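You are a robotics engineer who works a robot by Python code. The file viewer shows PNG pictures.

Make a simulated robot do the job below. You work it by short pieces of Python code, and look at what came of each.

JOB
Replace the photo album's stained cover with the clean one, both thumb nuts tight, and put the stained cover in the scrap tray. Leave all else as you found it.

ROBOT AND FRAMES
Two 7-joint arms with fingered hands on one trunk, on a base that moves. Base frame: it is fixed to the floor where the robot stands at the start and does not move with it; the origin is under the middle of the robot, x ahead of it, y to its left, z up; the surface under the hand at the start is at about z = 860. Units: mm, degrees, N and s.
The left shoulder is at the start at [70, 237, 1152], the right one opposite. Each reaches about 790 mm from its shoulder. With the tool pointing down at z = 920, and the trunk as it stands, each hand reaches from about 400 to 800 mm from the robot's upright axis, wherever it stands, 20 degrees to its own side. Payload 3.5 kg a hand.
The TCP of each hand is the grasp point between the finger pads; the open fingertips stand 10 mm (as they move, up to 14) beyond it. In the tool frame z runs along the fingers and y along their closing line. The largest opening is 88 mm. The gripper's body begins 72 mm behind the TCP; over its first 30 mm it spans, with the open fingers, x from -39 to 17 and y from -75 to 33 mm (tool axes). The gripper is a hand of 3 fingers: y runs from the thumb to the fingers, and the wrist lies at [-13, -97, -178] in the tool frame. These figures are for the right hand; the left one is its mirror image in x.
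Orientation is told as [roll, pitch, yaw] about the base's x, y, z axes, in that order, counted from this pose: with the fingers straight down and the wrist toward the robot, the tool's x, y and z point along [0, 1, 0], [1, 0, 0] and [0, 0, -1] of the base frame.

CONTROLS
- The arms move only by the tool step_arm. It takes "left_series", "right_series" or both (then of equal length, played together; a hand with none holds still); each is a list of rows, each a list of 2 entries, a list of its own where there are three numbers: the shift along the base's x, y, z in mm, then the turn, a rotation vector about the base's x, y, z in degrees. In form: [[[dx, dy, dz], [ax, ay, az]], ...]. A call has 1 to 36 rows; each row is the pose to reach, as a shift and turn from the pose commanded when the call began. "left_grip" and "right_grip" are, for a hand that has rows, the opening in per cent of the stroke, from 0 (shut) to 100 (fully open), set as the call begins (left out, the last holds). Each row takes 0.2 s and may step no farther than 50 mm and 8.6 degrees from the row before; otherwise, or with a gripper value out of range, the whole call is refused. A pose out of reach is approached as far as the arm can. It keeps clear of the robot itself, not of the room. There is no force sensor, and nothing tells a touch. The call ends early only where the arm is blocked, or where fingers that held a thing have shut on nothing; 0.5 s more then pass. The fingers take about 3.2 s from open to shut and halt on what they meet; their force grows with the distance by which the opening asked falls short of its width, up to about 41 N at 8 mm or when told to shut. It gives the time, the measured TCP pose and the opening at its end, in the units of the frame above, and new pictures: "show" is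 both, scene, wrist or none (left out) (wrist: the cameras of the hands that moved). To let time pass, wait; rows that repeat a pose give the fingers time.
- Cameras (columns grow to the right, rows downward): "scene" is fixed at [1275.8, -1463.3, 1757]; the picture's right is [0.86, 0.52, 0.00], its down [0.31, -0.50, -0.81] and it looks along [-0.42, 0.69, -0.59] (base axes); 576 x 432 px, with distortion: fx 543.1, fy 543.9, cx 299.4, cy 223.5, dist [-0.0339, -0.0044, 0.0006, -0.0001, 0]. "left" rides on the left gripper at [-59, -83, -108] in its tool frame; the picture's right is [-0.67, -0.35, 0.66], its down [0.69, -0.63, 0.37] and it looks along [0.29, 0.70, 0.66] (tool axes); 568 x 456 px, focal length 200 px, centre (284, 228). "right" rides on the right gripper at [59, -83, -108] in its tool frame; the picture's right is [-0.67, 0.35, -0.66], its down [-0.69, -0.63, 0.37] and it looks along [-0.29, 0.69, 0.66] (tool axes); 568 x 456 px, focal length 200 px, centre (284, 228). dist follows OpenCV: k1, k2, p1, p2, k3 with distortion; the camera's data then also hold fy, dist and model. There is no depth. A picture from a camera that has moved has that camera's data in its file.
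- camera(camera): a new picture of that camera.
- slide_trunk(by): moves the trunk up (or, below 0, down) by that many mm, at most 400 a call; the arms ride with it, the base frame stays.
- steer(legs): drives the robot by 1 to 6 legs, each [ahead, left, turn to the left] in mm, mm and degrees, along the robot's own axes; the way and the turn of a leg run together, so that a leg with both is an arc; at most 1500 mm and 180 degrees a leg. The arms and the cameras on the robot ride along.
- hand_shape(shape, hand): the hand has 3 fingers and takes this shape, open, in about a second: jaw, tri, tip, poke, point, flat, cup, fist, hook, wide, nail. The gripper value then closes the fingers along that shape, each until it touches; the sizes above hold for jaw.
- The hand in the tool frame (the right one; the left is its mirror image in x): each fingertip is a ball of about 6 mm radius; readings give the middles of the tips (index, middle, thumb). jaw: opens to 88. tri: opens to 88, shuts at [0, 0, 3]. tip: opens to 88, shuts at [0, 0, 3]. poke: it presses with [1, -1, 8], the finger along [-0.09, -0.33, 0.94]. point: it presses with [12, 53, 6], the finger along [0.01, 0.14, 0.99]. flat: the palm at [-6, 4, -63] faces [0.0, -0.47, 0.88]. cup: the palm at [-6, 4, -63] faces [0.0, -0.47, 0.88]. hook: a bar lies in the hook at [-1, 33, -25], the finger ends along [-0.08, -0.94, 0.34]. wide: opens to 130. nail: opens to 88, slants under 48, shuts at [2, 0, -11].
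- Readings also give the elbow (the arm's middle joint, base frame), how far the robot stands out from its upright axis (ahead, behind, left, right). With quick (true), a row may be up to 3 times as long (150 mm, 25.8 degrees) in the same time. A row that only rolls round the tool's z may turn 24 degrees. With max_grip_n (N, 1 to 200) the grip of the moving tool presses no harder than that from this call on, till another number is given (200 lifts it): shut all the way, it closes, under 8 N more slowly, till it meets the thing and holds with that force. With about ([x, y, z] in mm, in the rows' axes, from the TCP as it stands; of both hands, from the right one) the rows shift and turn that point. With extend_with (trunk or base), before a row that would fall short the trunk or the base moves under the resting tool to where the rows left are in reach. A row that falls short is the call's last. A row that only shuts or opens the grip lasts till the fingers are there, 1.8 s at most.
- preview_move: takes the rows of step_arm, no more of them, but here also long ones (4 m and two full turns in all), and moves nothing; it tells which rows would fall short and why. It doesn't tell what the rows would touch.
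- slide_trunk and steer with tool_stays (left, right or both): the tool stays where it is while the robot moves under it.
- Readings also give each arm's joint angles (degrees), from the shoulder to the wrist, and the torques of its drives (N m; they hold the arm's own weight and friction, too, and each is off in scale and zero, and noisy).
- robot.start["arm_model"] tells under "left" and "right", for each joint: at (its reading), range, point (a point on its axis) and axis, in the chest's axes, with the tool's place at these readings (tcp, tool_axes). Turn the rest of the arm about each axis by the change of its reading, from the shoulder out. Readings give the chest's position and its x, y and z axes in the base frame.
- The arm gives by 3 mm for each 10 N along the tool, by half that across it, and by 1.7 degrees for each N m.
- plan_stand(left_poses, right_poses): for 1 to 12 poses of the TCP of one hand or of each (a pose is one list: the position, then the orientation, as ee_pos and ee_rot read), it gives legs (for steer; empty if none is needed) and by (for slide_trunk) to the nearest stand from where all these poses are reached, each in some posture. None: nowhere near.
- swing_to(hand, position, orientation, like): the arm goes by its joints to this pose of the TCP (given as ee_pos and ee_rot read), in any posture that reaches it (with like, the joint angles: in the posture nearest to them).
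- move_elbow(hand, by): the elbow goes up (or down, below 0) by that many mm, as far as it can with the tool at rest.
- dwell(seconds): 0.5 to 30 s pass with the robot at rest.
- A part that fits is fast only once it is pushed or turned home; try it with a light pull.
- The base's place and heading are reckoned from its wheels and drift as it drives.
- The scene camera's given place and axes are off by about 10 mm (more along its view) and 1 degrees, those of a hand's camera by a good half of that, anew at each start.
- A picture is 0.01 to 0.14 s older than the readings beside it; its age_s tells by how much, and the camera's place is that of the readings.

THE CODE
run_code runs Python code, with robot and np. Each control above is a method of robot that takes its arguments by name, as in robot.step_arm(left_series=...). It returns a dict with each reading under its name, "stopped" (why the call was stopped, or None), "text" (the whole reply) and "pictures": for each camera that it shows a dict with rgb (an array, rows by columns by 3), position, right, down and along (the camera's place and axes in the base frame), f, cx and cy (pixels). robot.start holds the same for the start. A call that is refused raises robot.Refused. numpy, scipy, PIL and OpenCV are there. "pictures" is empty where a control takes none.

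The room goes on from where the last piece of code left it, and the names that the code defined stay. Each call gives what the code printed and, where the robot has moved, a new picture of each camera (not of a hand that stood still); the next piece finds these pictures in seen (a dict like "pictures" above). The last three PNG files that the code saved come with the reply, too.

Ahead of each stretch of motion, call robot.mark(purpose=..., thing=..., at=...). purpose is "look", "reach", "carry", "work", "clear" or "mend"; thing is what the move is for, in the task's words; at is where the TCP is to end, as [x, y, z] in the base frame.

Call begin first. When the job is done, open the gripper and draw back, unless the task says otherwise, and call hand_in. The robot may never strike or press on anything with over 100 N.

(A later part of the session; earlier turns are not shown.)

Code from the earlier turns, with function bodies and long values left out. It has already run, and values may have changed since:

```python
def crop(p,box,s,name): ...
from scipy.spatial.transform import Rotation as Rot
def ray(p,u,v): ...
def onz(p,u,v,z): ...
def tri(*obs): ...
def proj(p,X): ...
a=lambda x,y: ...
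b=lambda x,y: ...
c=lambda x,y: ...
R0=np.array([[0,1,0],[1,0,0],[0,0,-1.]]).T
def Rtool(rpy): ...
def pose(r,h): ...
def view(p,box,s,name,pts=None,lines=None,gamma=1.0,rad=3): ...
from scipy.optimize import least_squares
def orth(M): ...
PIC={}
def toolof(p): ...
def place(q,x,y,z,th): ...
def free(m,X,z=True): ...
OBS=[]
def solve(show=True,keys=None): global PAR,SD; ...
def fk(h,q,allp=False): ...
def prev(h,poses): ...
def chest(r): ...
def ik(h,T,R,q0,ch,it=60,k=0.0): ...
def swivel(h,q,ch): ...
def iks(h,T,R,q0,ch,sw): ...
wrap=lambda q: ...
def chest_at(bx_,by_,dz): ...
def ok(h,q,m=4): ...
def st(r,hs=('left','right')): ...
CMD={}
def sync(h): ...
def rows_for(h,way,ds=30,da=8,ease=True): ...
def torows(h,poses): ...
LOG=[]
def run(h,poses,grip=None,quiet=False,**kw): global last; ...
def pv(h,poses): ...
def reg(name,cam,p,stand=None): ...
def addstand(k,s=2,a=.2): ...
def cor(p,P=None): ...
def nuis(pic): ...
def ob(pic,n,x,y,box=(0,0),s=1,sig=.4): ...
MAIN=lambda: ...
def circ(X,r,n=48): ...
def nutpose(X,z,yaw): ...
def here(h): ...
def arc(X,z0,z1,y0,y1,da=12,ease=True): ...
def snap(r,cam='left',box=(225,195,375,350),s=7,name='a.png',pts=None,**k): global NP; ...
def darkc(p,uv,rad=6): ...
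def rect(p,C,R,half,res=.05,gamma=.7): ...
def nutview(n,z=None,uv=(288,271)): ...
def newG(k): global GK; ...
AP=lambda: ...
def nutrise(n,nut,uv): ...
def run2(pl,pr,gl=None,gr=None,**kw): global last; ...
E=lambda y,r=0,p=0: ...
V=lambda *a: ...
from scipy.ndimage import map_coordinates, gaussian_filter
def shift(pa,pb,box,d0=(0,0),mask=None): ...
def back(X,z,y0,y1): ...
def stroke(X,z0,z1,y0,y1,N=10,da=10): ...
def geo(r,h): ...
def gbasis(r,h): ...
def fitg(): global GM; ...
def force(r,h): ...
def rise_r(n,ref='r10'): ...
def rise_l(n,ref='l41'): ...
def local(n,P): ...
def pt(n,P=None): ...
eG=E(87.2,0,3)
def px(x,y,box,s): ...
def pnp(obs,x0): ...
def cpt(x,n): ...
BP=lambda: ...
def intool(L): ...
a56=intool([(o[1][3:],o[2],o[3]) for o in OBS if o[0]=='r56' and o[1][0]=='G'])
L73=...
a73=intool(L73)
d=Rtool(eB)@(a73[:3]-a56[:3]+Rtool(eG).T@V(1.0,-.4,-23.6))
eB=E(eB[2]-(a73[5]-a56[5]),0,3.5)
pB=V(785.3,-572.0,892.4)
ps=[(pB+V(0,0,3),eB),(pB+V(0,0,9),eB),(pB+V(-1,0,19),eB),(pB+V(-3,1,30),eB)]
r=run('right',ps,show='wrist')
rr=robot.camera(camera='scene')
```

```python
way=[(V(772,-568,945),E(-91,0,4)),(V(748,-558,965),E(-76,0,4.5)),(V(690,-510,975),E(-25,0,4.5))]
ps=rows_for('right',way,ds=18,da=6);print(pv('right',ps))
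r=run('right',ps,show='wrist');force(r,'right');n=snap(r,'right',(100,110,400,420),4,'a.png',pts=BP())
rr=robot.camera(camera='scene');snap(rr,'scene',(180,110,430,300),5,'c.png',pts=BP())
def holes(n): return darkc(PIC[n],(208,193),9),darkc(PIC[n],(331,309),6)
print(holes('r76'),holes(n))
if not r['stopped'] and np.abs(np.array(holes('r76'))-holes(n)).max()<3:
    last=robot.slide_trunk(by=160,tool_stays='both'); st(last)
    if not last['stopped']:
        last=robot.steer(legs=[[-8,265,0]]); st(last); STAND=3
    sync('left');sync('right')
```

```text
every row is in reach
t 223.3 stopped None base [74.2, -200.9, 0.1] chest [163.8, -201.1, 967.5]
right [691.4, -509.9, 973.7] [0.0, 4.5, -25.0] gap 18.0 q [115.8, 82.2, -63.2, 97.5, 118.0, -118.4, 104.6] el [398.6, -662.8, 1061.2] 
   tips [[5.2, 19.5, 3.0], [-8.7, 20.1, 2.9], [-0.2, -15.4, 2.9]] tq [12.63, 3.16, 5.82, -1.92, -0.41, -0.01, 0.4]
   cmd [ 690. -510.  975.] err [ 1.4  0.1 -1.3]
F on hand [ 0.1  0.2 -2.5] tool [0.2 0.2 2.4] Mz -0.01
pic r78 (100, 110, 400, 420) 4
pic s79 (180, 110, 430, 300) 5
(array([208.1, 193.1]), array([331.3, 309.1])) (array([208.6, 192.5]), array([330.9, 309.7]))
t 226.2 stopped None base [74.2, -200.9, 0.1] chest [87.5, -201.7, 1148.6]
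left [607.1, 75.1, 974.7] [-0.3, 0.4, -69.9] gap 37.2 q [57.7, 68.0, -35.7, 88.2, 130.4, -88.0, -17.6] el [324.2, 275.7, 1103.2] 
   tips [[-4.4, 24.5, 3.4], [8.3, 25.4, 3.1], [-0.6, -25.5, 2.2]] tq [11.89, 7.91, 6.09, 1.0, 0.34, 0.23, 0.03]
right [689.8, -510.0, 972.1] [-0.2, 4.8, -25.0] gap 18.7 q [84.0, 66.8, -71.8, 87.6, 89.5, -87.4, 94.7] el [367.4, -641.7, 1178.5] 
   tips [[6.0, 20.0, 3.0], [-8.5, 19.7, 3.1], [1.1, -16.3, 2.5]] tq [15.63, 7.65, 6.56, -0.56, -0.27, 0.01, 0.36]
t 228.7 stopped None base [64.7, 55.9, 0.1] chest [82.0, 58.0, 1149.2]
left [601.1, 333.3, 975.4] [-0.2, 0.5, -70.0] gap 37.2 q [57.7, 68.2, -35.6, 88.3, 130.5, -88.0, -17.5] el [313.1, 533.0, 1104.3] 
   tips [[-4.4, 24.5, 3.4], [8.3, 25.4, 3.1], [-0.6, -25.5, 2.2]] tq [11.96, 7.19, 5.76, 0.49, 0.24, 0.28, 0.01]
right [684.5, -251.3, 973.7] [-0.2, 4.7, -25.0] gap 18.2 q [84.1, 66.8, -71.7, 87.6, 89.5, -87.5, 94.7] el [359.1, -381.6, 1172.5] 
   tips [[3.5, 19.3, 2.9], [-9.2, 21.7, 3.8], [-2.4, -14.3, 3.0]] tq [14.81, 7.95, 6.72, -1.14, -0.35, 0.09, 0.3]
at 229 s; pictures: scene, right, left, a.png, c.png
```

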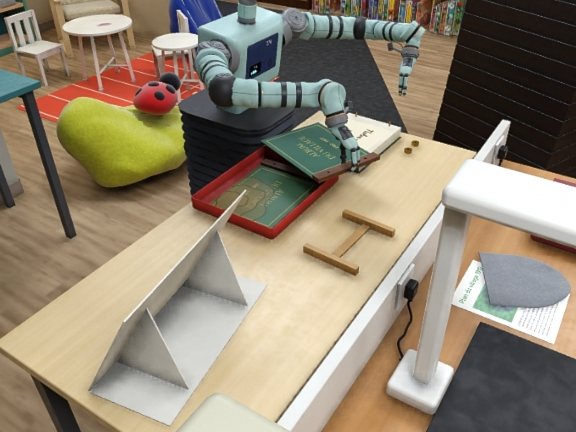

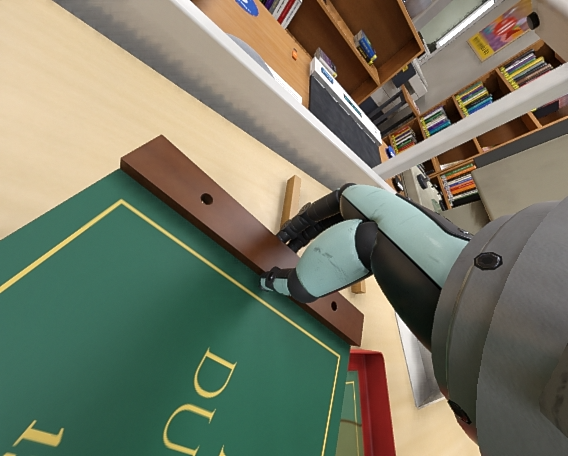

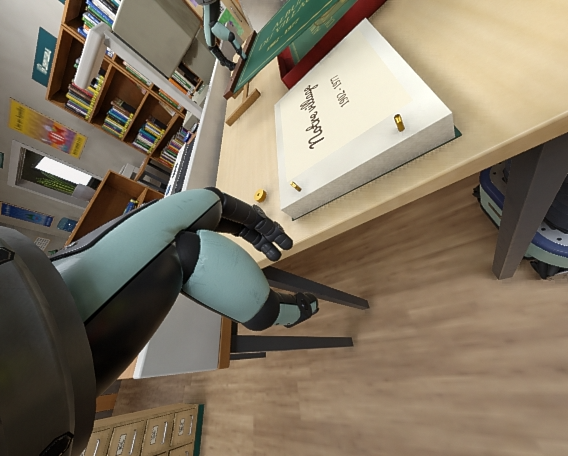

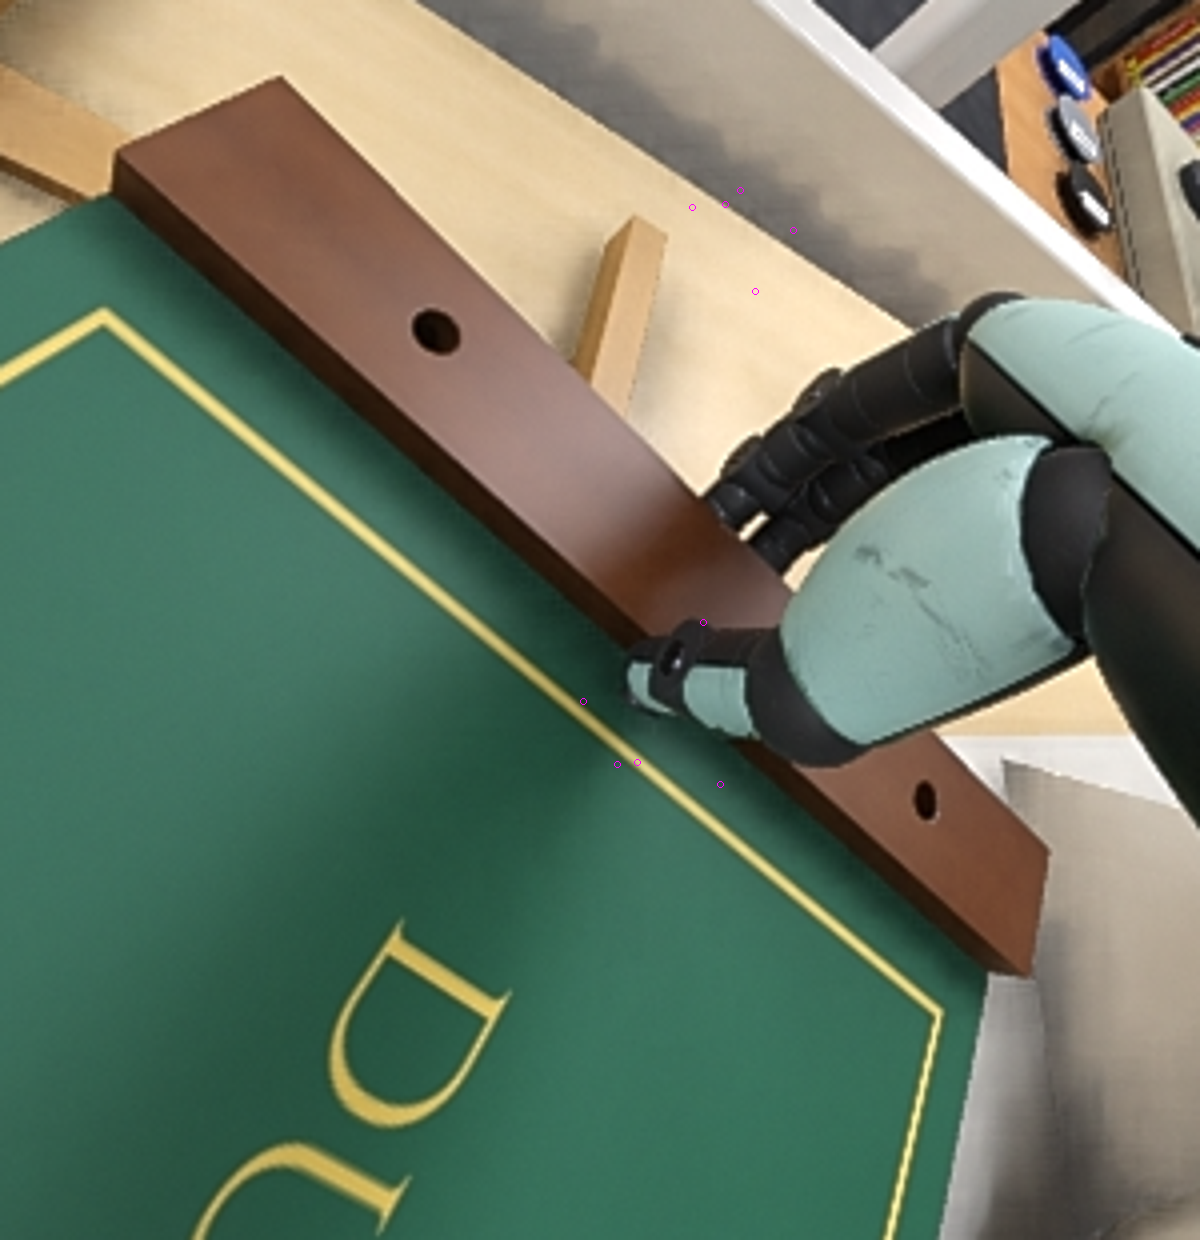

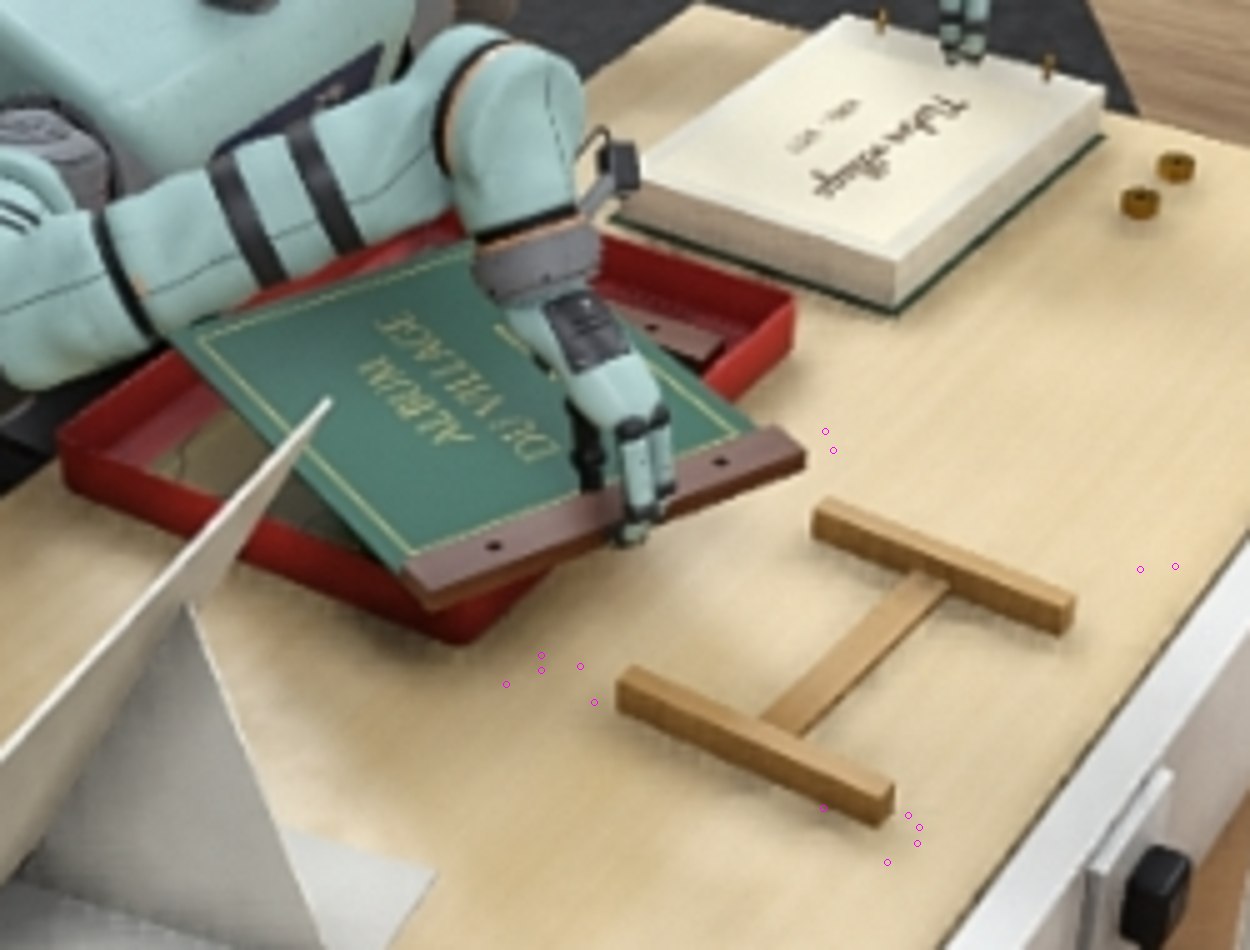

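```python
r=dict(last,pictures=seen)
n=snap(r,'right',(105,120,235,220),9,'a.png',pts=BP(),gamma=.7);view(cor(PIC[n]),(305,285,385,375),10,'b.png',BP(),gamma=.7)
n=snap(r,'left',(260,50,470,230),6,'c.png',pts=[pt('G2.tipT'),pt('G2.tipB')])
print(shift(PIC['l64'],PIC[n],(385,105,412,140)),shift(PIC['l64'],PIC[n],(283,173,310,198)))
```

```text
pic r80 (105, 120, 235, 220) 9
pic l81 (260, 50, 470, 230) 6
[-0.4 -0.9] [-0.4 -0.6]
at 229 s; pictures: a.png, b.png, c.png
```

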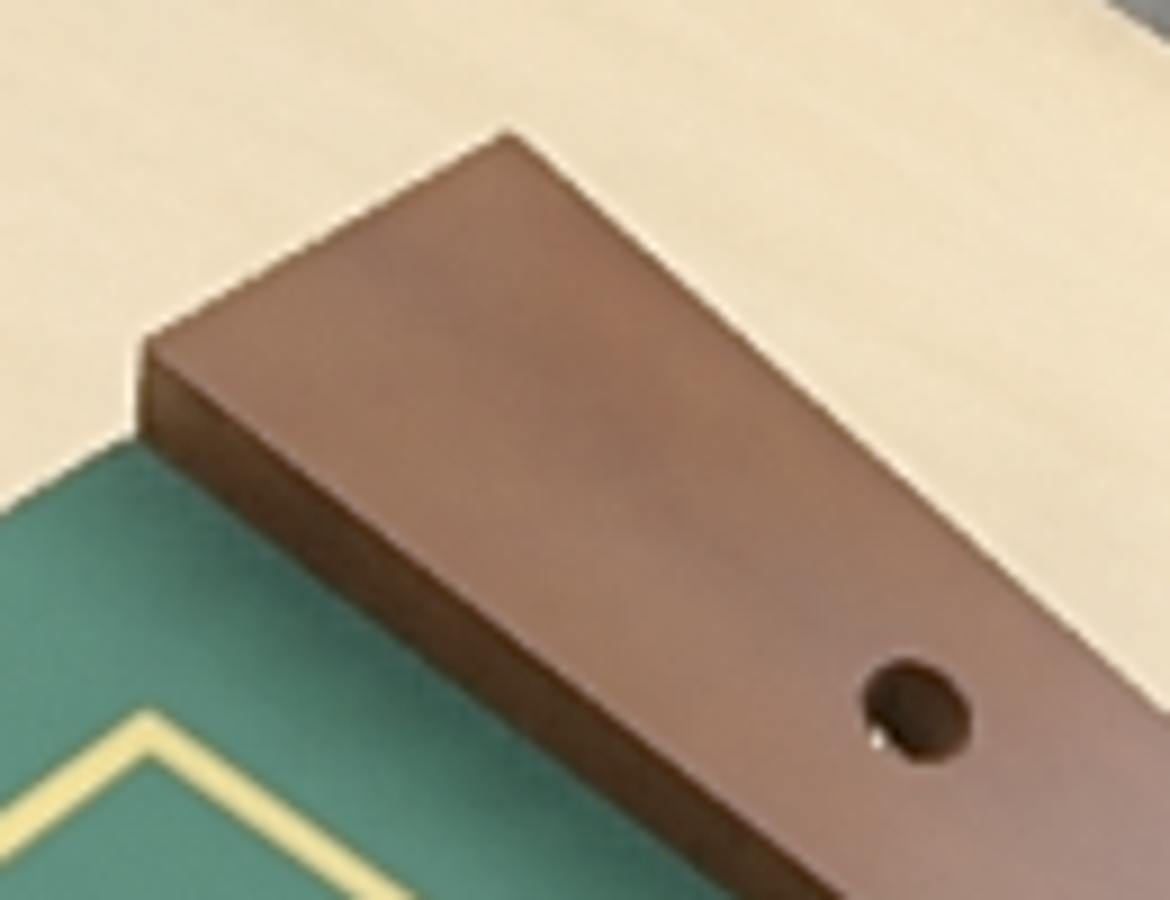

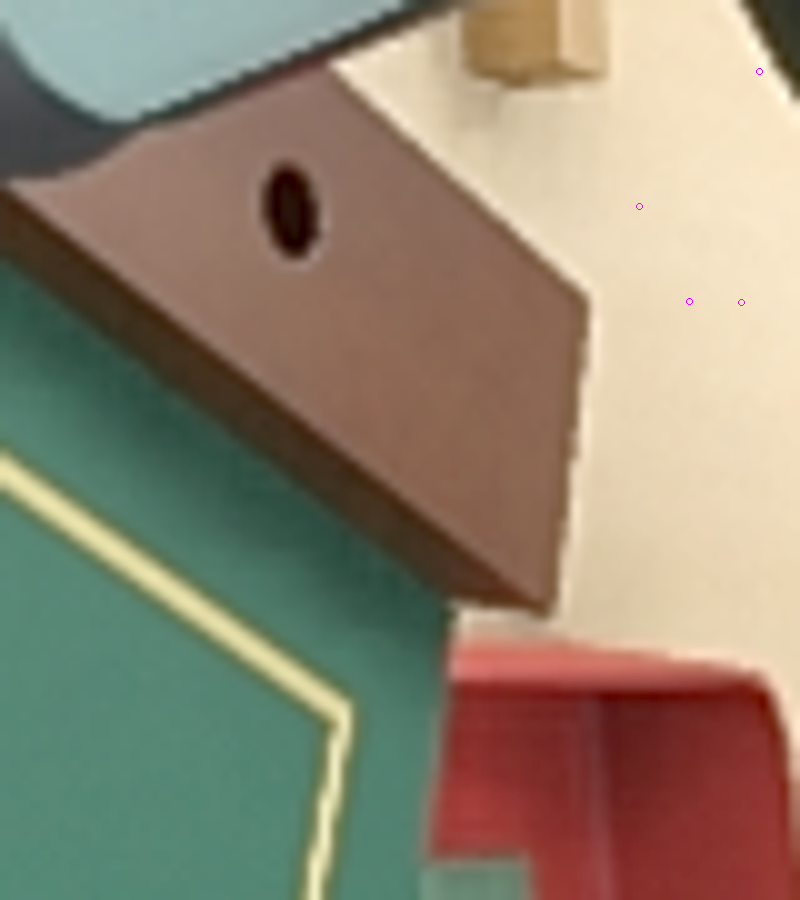

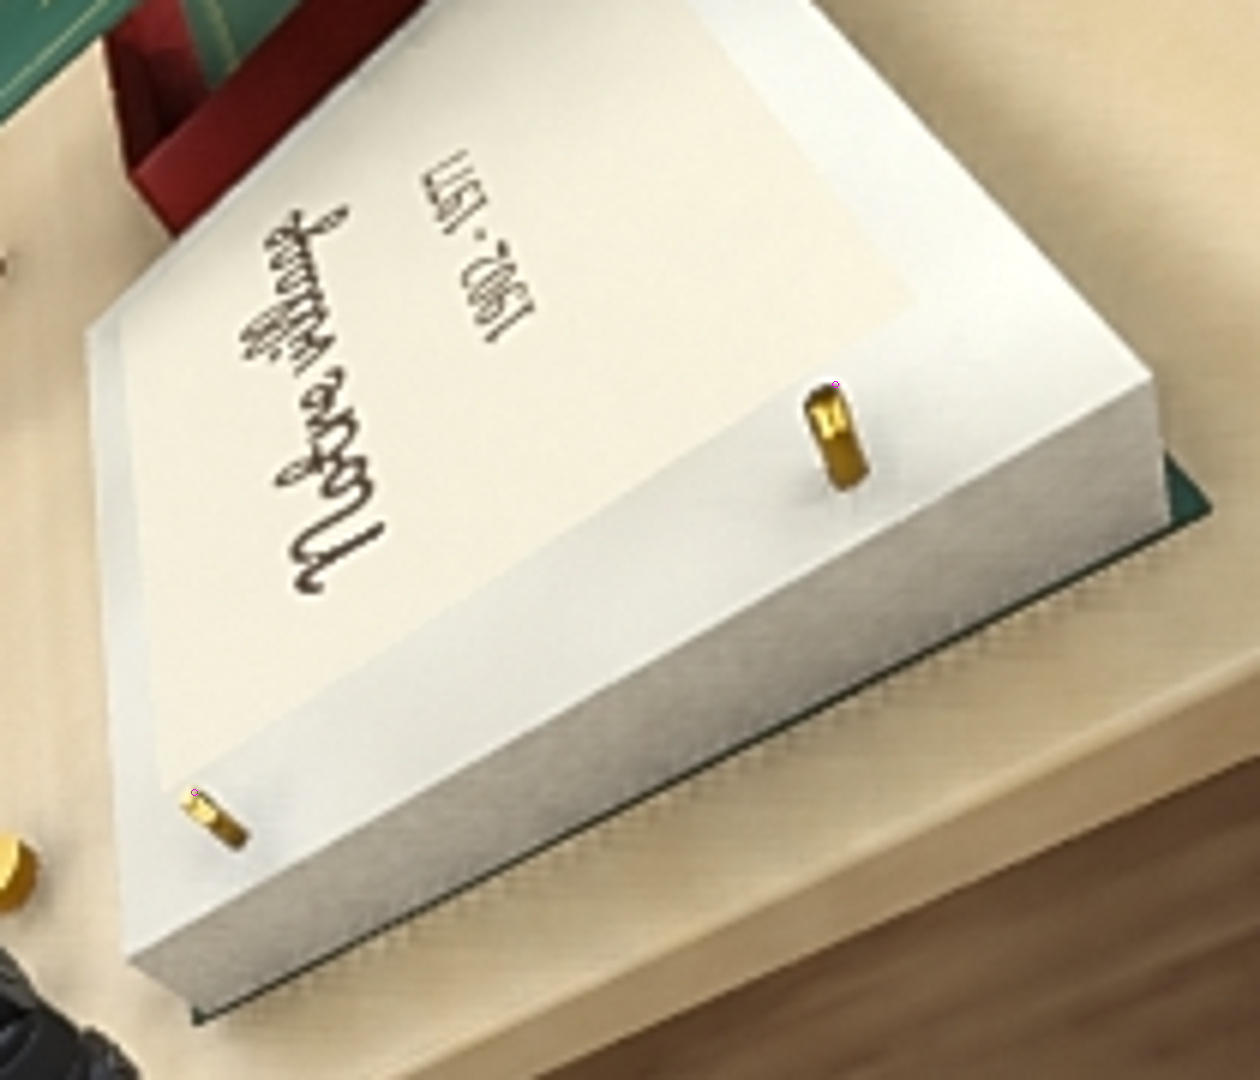

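```python
L80=[(n,)+px(x_,y_,(105,120),9) for n,x_,y_ in[('g0B',146,733),('siB',146,340),('soB',509,128),('sibB',138,434),('holeB',917,711)]]+[(n,)+px(x_,y_,(305,285),10) for n,x_,y_ in[('g0T',342,717),('siT',549,613),('soT',591,298),('sibT',454,603),('holeT',291,211)]]
a80=intool(L80)
def tool_for(a,pos,eul):
    Rc=Rot.from_euler('xyz',eul,degrees=True).as_matrix();Rt=Rc@Rot.from_euler('xyz',a[3:],degrees=True).as_matrix().T
    return np.array(pos)-Rt@a[:3],Rot.from_matrix(Rt@R0.T).as_euler('xyz',degrees=True)
pH,eH=tool_for(a80,[557.5,188.5,931],[0.5,0,-2.8]);print(pH,eH)
p0,e0=here('right');ps=[];n=26
for i in range(1,n+1):
    s=i/n;sm=lambda s:3*s*s-2*s**3
    sy=sm(min(1,s/.93)); sp_=sm(min(1,s/.95))
    p=p0+(pH-p0)*sp_; p[2]=p0[2]+(pH[2]-p0[2])*sm(max(0,(s-.6)/.4)); ps.append((p,e0+(eH-e0)*sy))
print(pv('right',ps))
r=run('right',ps,show='wrist');force(r,'right')
n=snap(r,'right',(105,120,235,220),9,'a.png',pts=BP(),gamma=.7);view(cor(PIC[n]),(305,285,385,375),10,'b.png',BP(),gamma=.7)
rr=robot.camera(camera='left');snap(rr,'left',(245,40,470,230),6,'c.png',pts=BP(),gamma=.7)
```

```text
pose [-2.41, 3.36, 9.29, 184.78, -0.01, 176.56] rms 0.27
[554.8 186.1 940.5] [-0.3  4.3 83.8]
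every row is in reach
t 234.2 stopped None base [64.7, 55.8, 0.1] chest [81.7, 58.7, 1148.7]
right [553.2, 187.1, 941.8] [0.0, 4.3, 83.5] gap 18.3 q [86.5, 18.3, -63.3, 75.4, 104.9, -75.1, 7.7] el [436.0, -160.1, 1104.4] 
   tips [[5.6, 20.4, 2.8], [-9.0, 18.9, 2.2], [4.5, -16.7, 2.6]] tq [16.75, 3.76, 6.29, 1.38, 0.05, 0.19, 0.4]
   cmd [554.8 186.1 940.5] err [-1.6  1.   1.3]
F on hand [-0.1  1.9 -3.2] tool [0.3 2.1 3. ] Mz 0.01
pic r82 (105, 120, 235, 220) 9
pic l83 (245, 40, 470, 230) 6
at 234 s; pictures: scene, right, a.png, b.png, c.png
```

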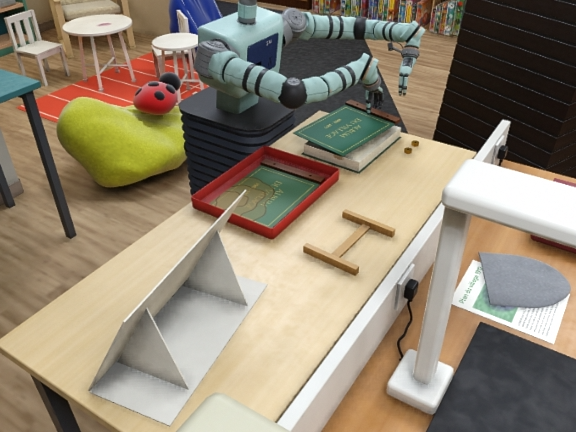

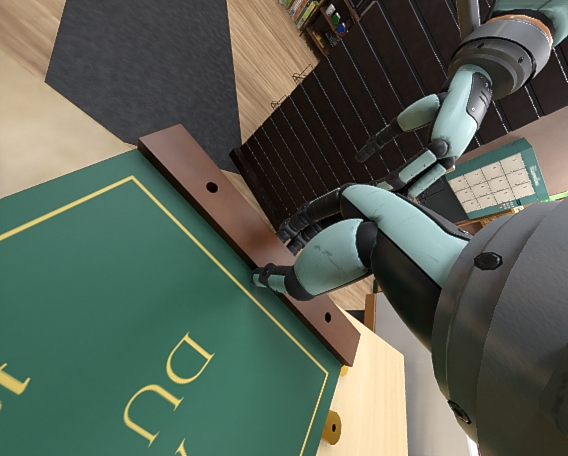

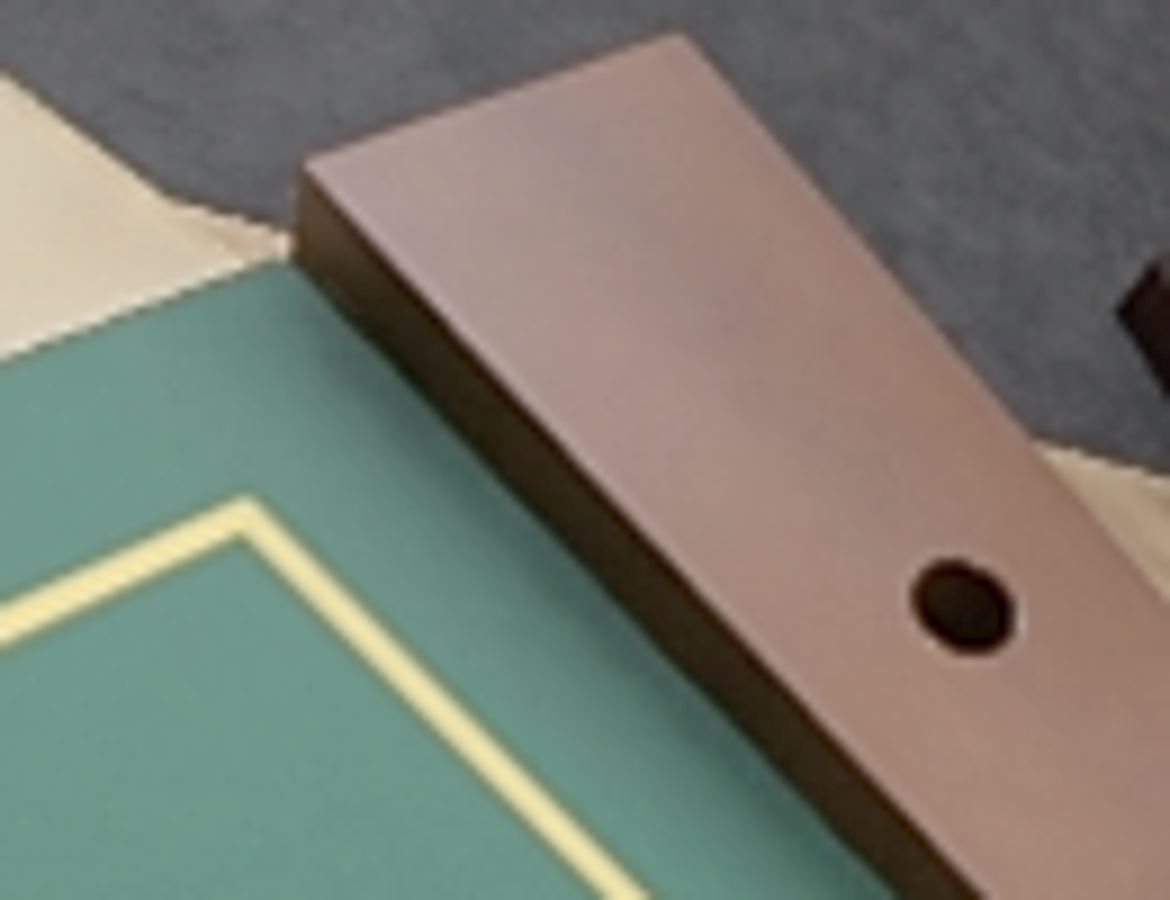

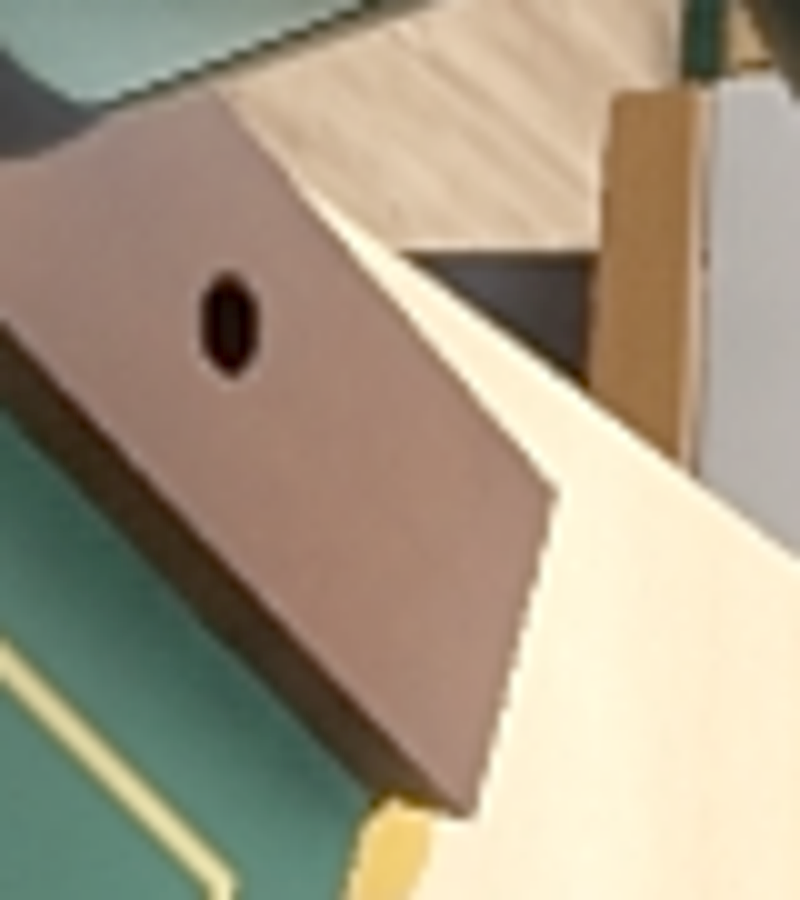

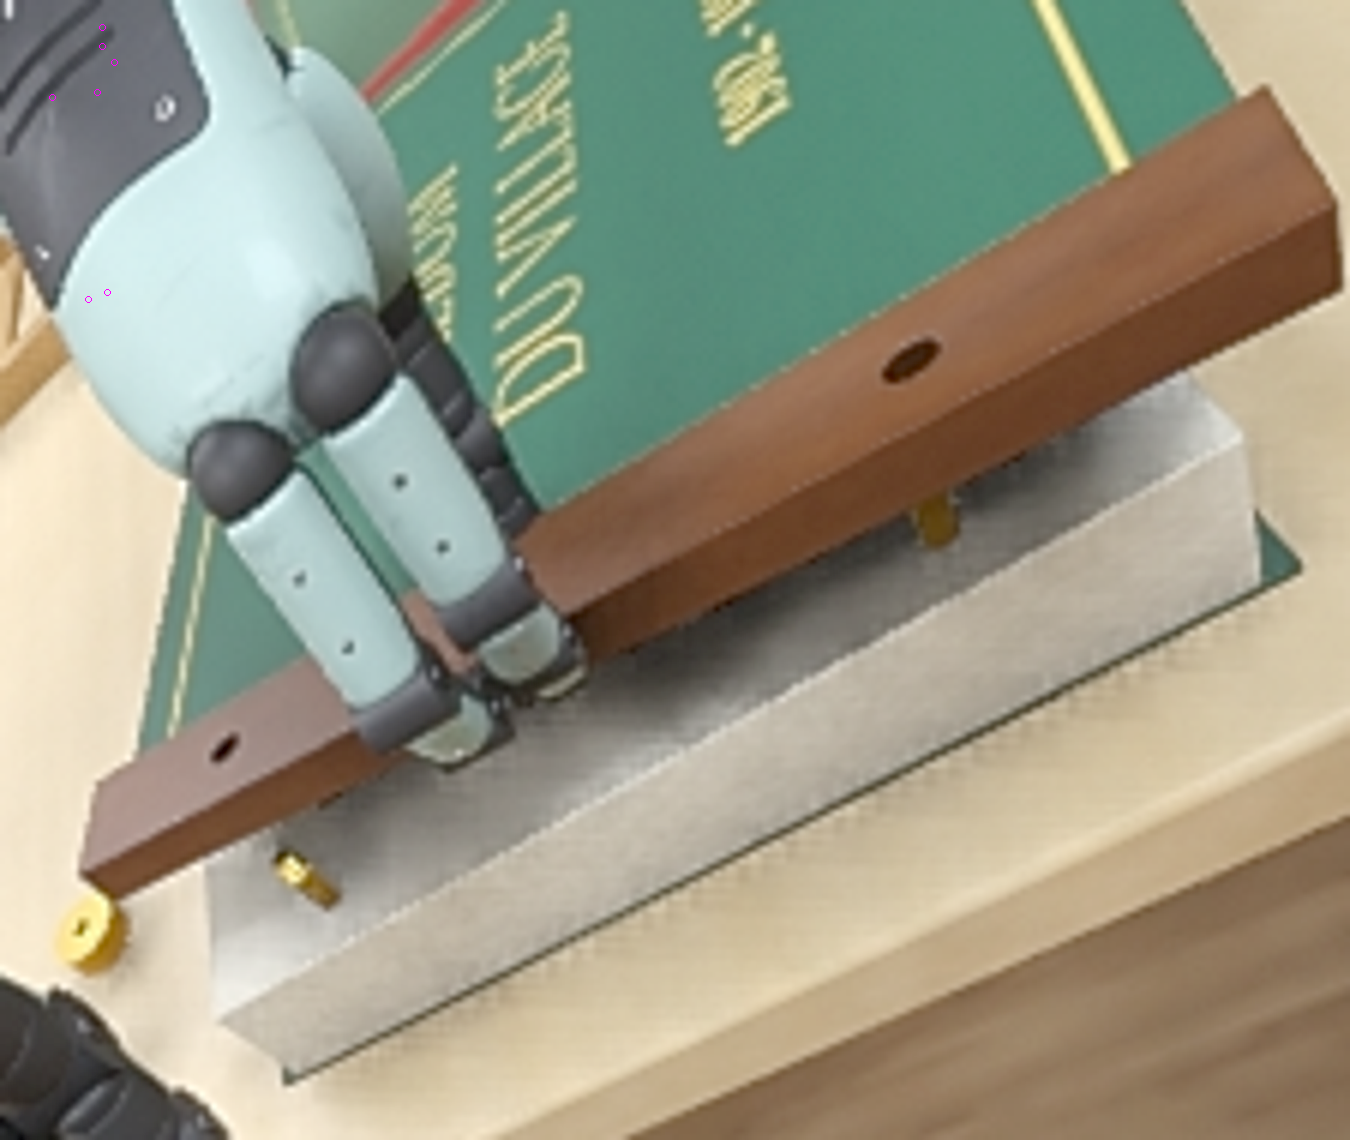

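```python
def holes(n,g=((211,187),(328,317))): return darkc(PIC[n],g[0],9),darkc(PIC[n],g[1],7)
print(holes('r82'))
rr=robot.camera(camera='right');n=snap(rr,'right',(115,110,245,210),9,'a.png',pts=BP(),gamma=.7);view(cor(PIC[n]),(300,295,380,385),10,'b.png',BP(),gamma=.7);print(holes(n))
rr=robot.camera(camera='left');snap(rr,'left',(245,40,475,230),6,'c.png',pts=BP(),gamma=.7)
```

```text
(array([211.6, 187. ]), array([327.5, 317. ]))
pic r84 (115, 110, 245, 210) 9
(array([211.6, 187. ]), array([327.5, 317. ]))
pic l85 (245, 40, 475, 230) 6
at 234 s; pictures: a.png, b.png, c.png
```

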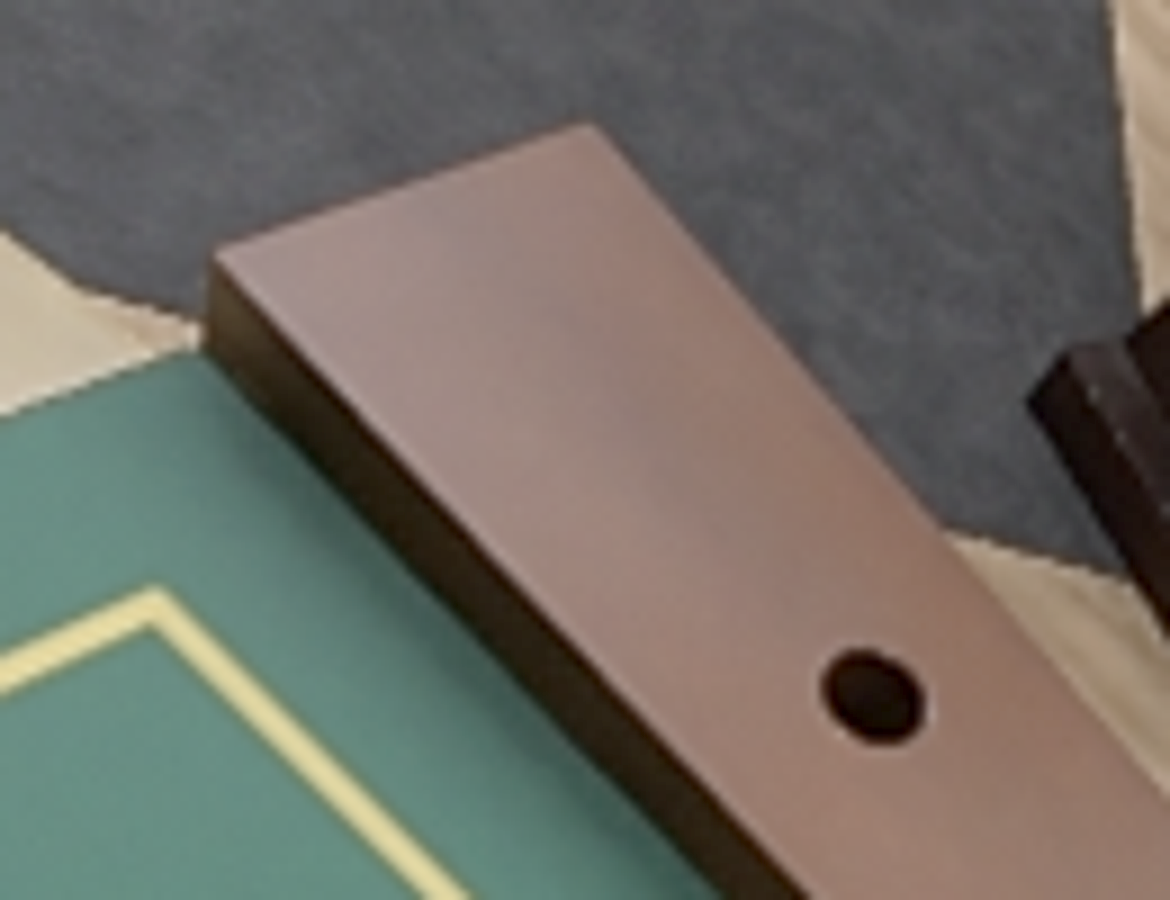

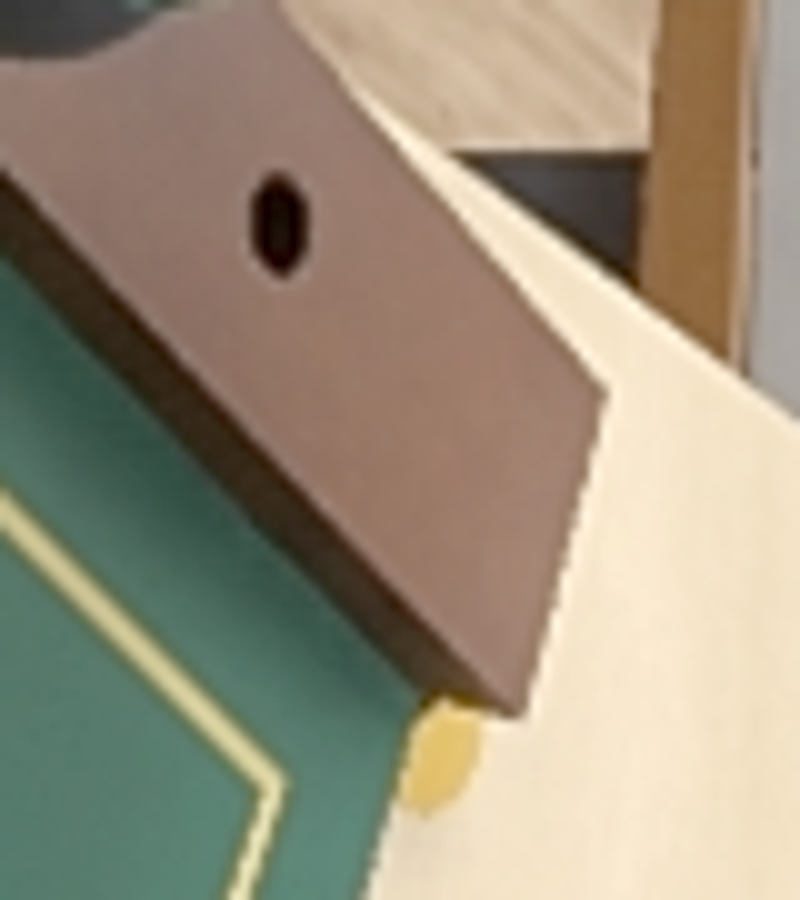

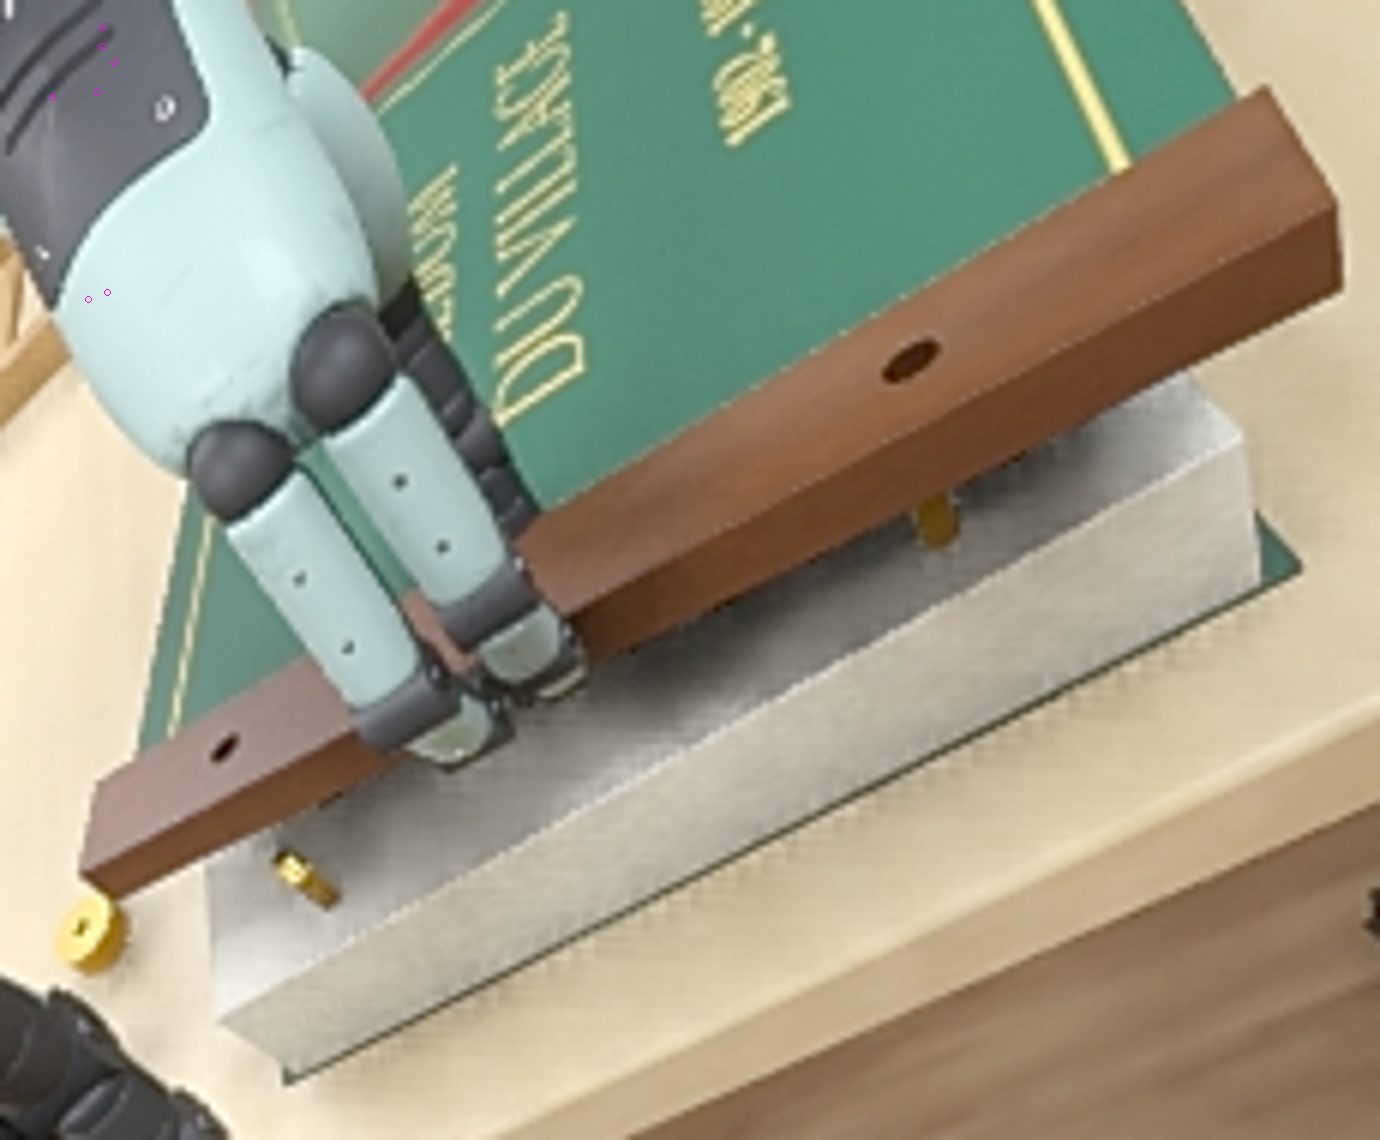

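```python
def edgepts(p,A,B,rng,step=2.5,ridge=False,thr=6):
    im=p['rgb'].astype(float); a_,b_=proj(p,[A,B]); L=np.linalg.norm(b_-a_); t=(b_-a_)/L; nn=V(-t[1],t[0]); out=[]
    ss=np.arange(-rng-1.5,rng+1.51,.25)
    for s in np.arange(0,L,step):
        c_=a_+t*s
        if not(4<c_[0]<563 and 4<c_[1]<451): continue
        Q=c_[None,None]+ss[:,None,None]*nn+V(-1,0,1)[None,:,None]*t
        pr=np.stack([map_coordinates(im[...,k],[Q[...,1],Q[...,0]],order=1).mean(1) for k in range(3)],1)
        if ridge: g=gaussian_filter(pr[:,0],4); g=g-g.min()
        else: g=np.linalg.norm(gaussian_filter(pr,(2.5,0),order=(1,0)),axis=1)*4
        i=6+np.argmax(g[6:-6])
        if g[i]<thr or g[i]<g[i-1] or g[i]<g[i+1]: continue
        d=.5*(g[i-1]-g[i+1])/(g[i-1]-2*g[i]+g[i+1]-1e-9); out.append(c_+nn*(ss[i]+d*.25))
    return np.array(out).reshape(-1,2)
def linres(p,A,B,Q):
    a_,b_=proj(p,[A,B]);t=(b_-a_)/np.linalg.norm(b_-a_);return (Q-a_)@V(-t[1],t[0])
def efit(p,segs,x0,rngs=(4,2,1.5),hol=(),prior=None,name=None,box=None,s=5):
    x=np.array(x0,float)
    for rng in rngs:
        Q=[edgepts(p,cpt(x,A),cpt(x,B),rng,ridge=(k=='r')) for A,B,k in segs]
        H=[darkc(p,proj(p,cpt(x,n))[0],rad) for n,rad in hol]
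        def f(x):
            r_=[linres(p,cpt(x,A),cpt(x,B),q) for (A,B,k),q in zip(segs,Q)]+[3*(proj(p,cpt(x,n))[0]-h) for (n,_),h in zip(hol,H)]
            if prior is not None: r_.append((x-prior[0])/prior[1]*.6)
            return np.concatenate(r_)
        o=least_squares(f,x,loss='cauchy',f_scale=.5);x=o.x
    print('fit',x.round(2).tolist(),'med',np.median(np.abs(o.fun)).round(2),len(o.fun))
    if name: view(p,box,s,name,[cpt(x,n) for n in('holeB','holeT')],[[cpt(x,A),cpt(x,B)] for A,B,k in segs],gamma=.7)
    return x
Lh,Wh,hs,tc=PAR['L']/2,PAR['W']/2,PAR['hs'],PAR['tc'];gu,g0=PAR['gu'],PAR['gw0']
SEGR=[((-Lh+3,Wh,hs),(-20,Wh,hs),'e'),((72,Wh,hs),(Lh-3,Wh,hs),'e'),((-Lh+3,-Wh,hs),(-20,-Wh,hs),'e'),((45,-Wh,hs),(Lh-3,-Wh,hs),'e'),((-Lh+3,-Wh,0),(-20,-Wh,0),'e'),((55,-Wh,0),(Lh-3,-Wh,0),'e'),
      ((-Lh,-Wh+2,hs),(-Lh,Wh-2,hs),'e'),((Lh,-Wh+2,hs),(Lh,Wh-2,hs),'e'),((-gu+5,-g0,0),(gu-5,-g0,0),'r'),((-gu,-g0-5,0),(-gu,-110,0),'r'),((gu,-g0-5,0),(gu,-100,0),'r')]
SEGL=[((-Lh+3,Wh,-tc),(-25,Wh,-tc),'e'),((45,Wh,-tc),(Lh-3,Wh,-tc),'e'),((-Lh+3,Wh,hs),(-25,Wh,hs),'e'),((40,Wh,hs),(Lh-3,Wh,hs),'e'),((-Lh+2,-Wh,hs),(-98,-Wh,hs),'e'),((98,-Wh,hs),(Lh-2,-Wh,hs),'e'),
      ((-Lh,-Wh+2,hs),(-Lh,Wh-2,hs),'e'),((Lh,-Wh+2,hs),(Lh,Wh-2,hs),'e'),((-Lh,Wh,hs-2),(-Lh,Wh,-tc+1),'e'),((Lh,Wh,hs-2),(Lh,Wh,-tc+1),'e')]
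def inhand(n,x0,**k): return efit(dict(cor(PIC['toolright']),rgb=PIC[n]['rgb']),SEGR,x0,**k)
a84=intool([(n,)+px(x_,y_,(115,110),9) for n,x_,y_ in[('g0B',153,608),('siB',212,250),('soB',591,120),('holeB',873,697)]]+[(n,)+px(x_,y_,(300,295),10) for n,x_,y_ in[('g0T',273,787),('siT',522,720),('soT',610,392),('holeT',280,225)]])
a84=inhand('r84',a84,name='a.png',box=(100,110,400,420),s=4)
a59=inhand('r59',[-2,1,8.5,183.4,0,179.8]);a61=inhand('r61',a59)
def comp(r,a): 
    t,R=pose(r,'right'); return np.r_[t+R@a[:3],Rot.from_matrix(R@Rot.from_euler('xyz',a[3:],degrees=True).as_matrix()).as_euler('xyz',degrees=True)]
R59=[l[2] for l in LOG if l[0]=='right' and abs(l[2]['time_s']-193.8)<.2][0];R61=[l[2] for l in LOG if l[0]=='right' and abs(l[2]['time_s']-194.8)<.2][0]
print('kin',comp(R59,a59),comp(R61,a61),comp(last,a84))
HL=(('holeB',8),('holeT',5))
x60=efit(cor(PIC['l60']),SEGL,comp(R59,a59),prior=(comp(R59,a59),V(9,9,9,.2,.2,3)))
x62=efit(cor(PIC['l62']),SEGL,comp(R61,a61),hol=HL,prior=(comp(R61,a61),V(9,9,9,.2,.2,3)),name='b.png',box=(245,40,475,230))
x85=efit(cor(PIC['l85']),SEGL,comp(last,a84),hol=HL,prior=(comp(last,a84),V(9,9,9,.2,.2,3)),name='c.png',box=(245,40,475,230))
```

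```text
pose [0.99, 2.0, 8.96, 187.11, -0.81, 185.75] rms 0.15
fit [0.98, 1.85, 8.93, 186.87, -0.75, 185.77] med 0.26 450
fit [-0.45, 0.72, 8.37, 183.25, -0.14, 179.82] med 0.23 456
fit [-0.46, 0.84, 8.62, 184.72, -0.55, 180.14] med 0.24 457
kin [555.3 190.  901.5  -0.2   0.1  -2.6] [555.2 189.4 913.4   1.8   0.4  -3. ] [552.4 188.4 932.8   2.6   0.3 -12.3]
fit [554.21, 187.81, 900.43, -3.09, -2.03, -0.92] med 0.11 157
fit [555.98, 189.94, 913.96, 0.9, 0.4, -3.18] med 0.14 165
fit [553.5, 187.82, 930.88, 1.0, -0.5, -11.61] med 0.13 179
at 234 s; pictures: a.png, b.png, c.png
```

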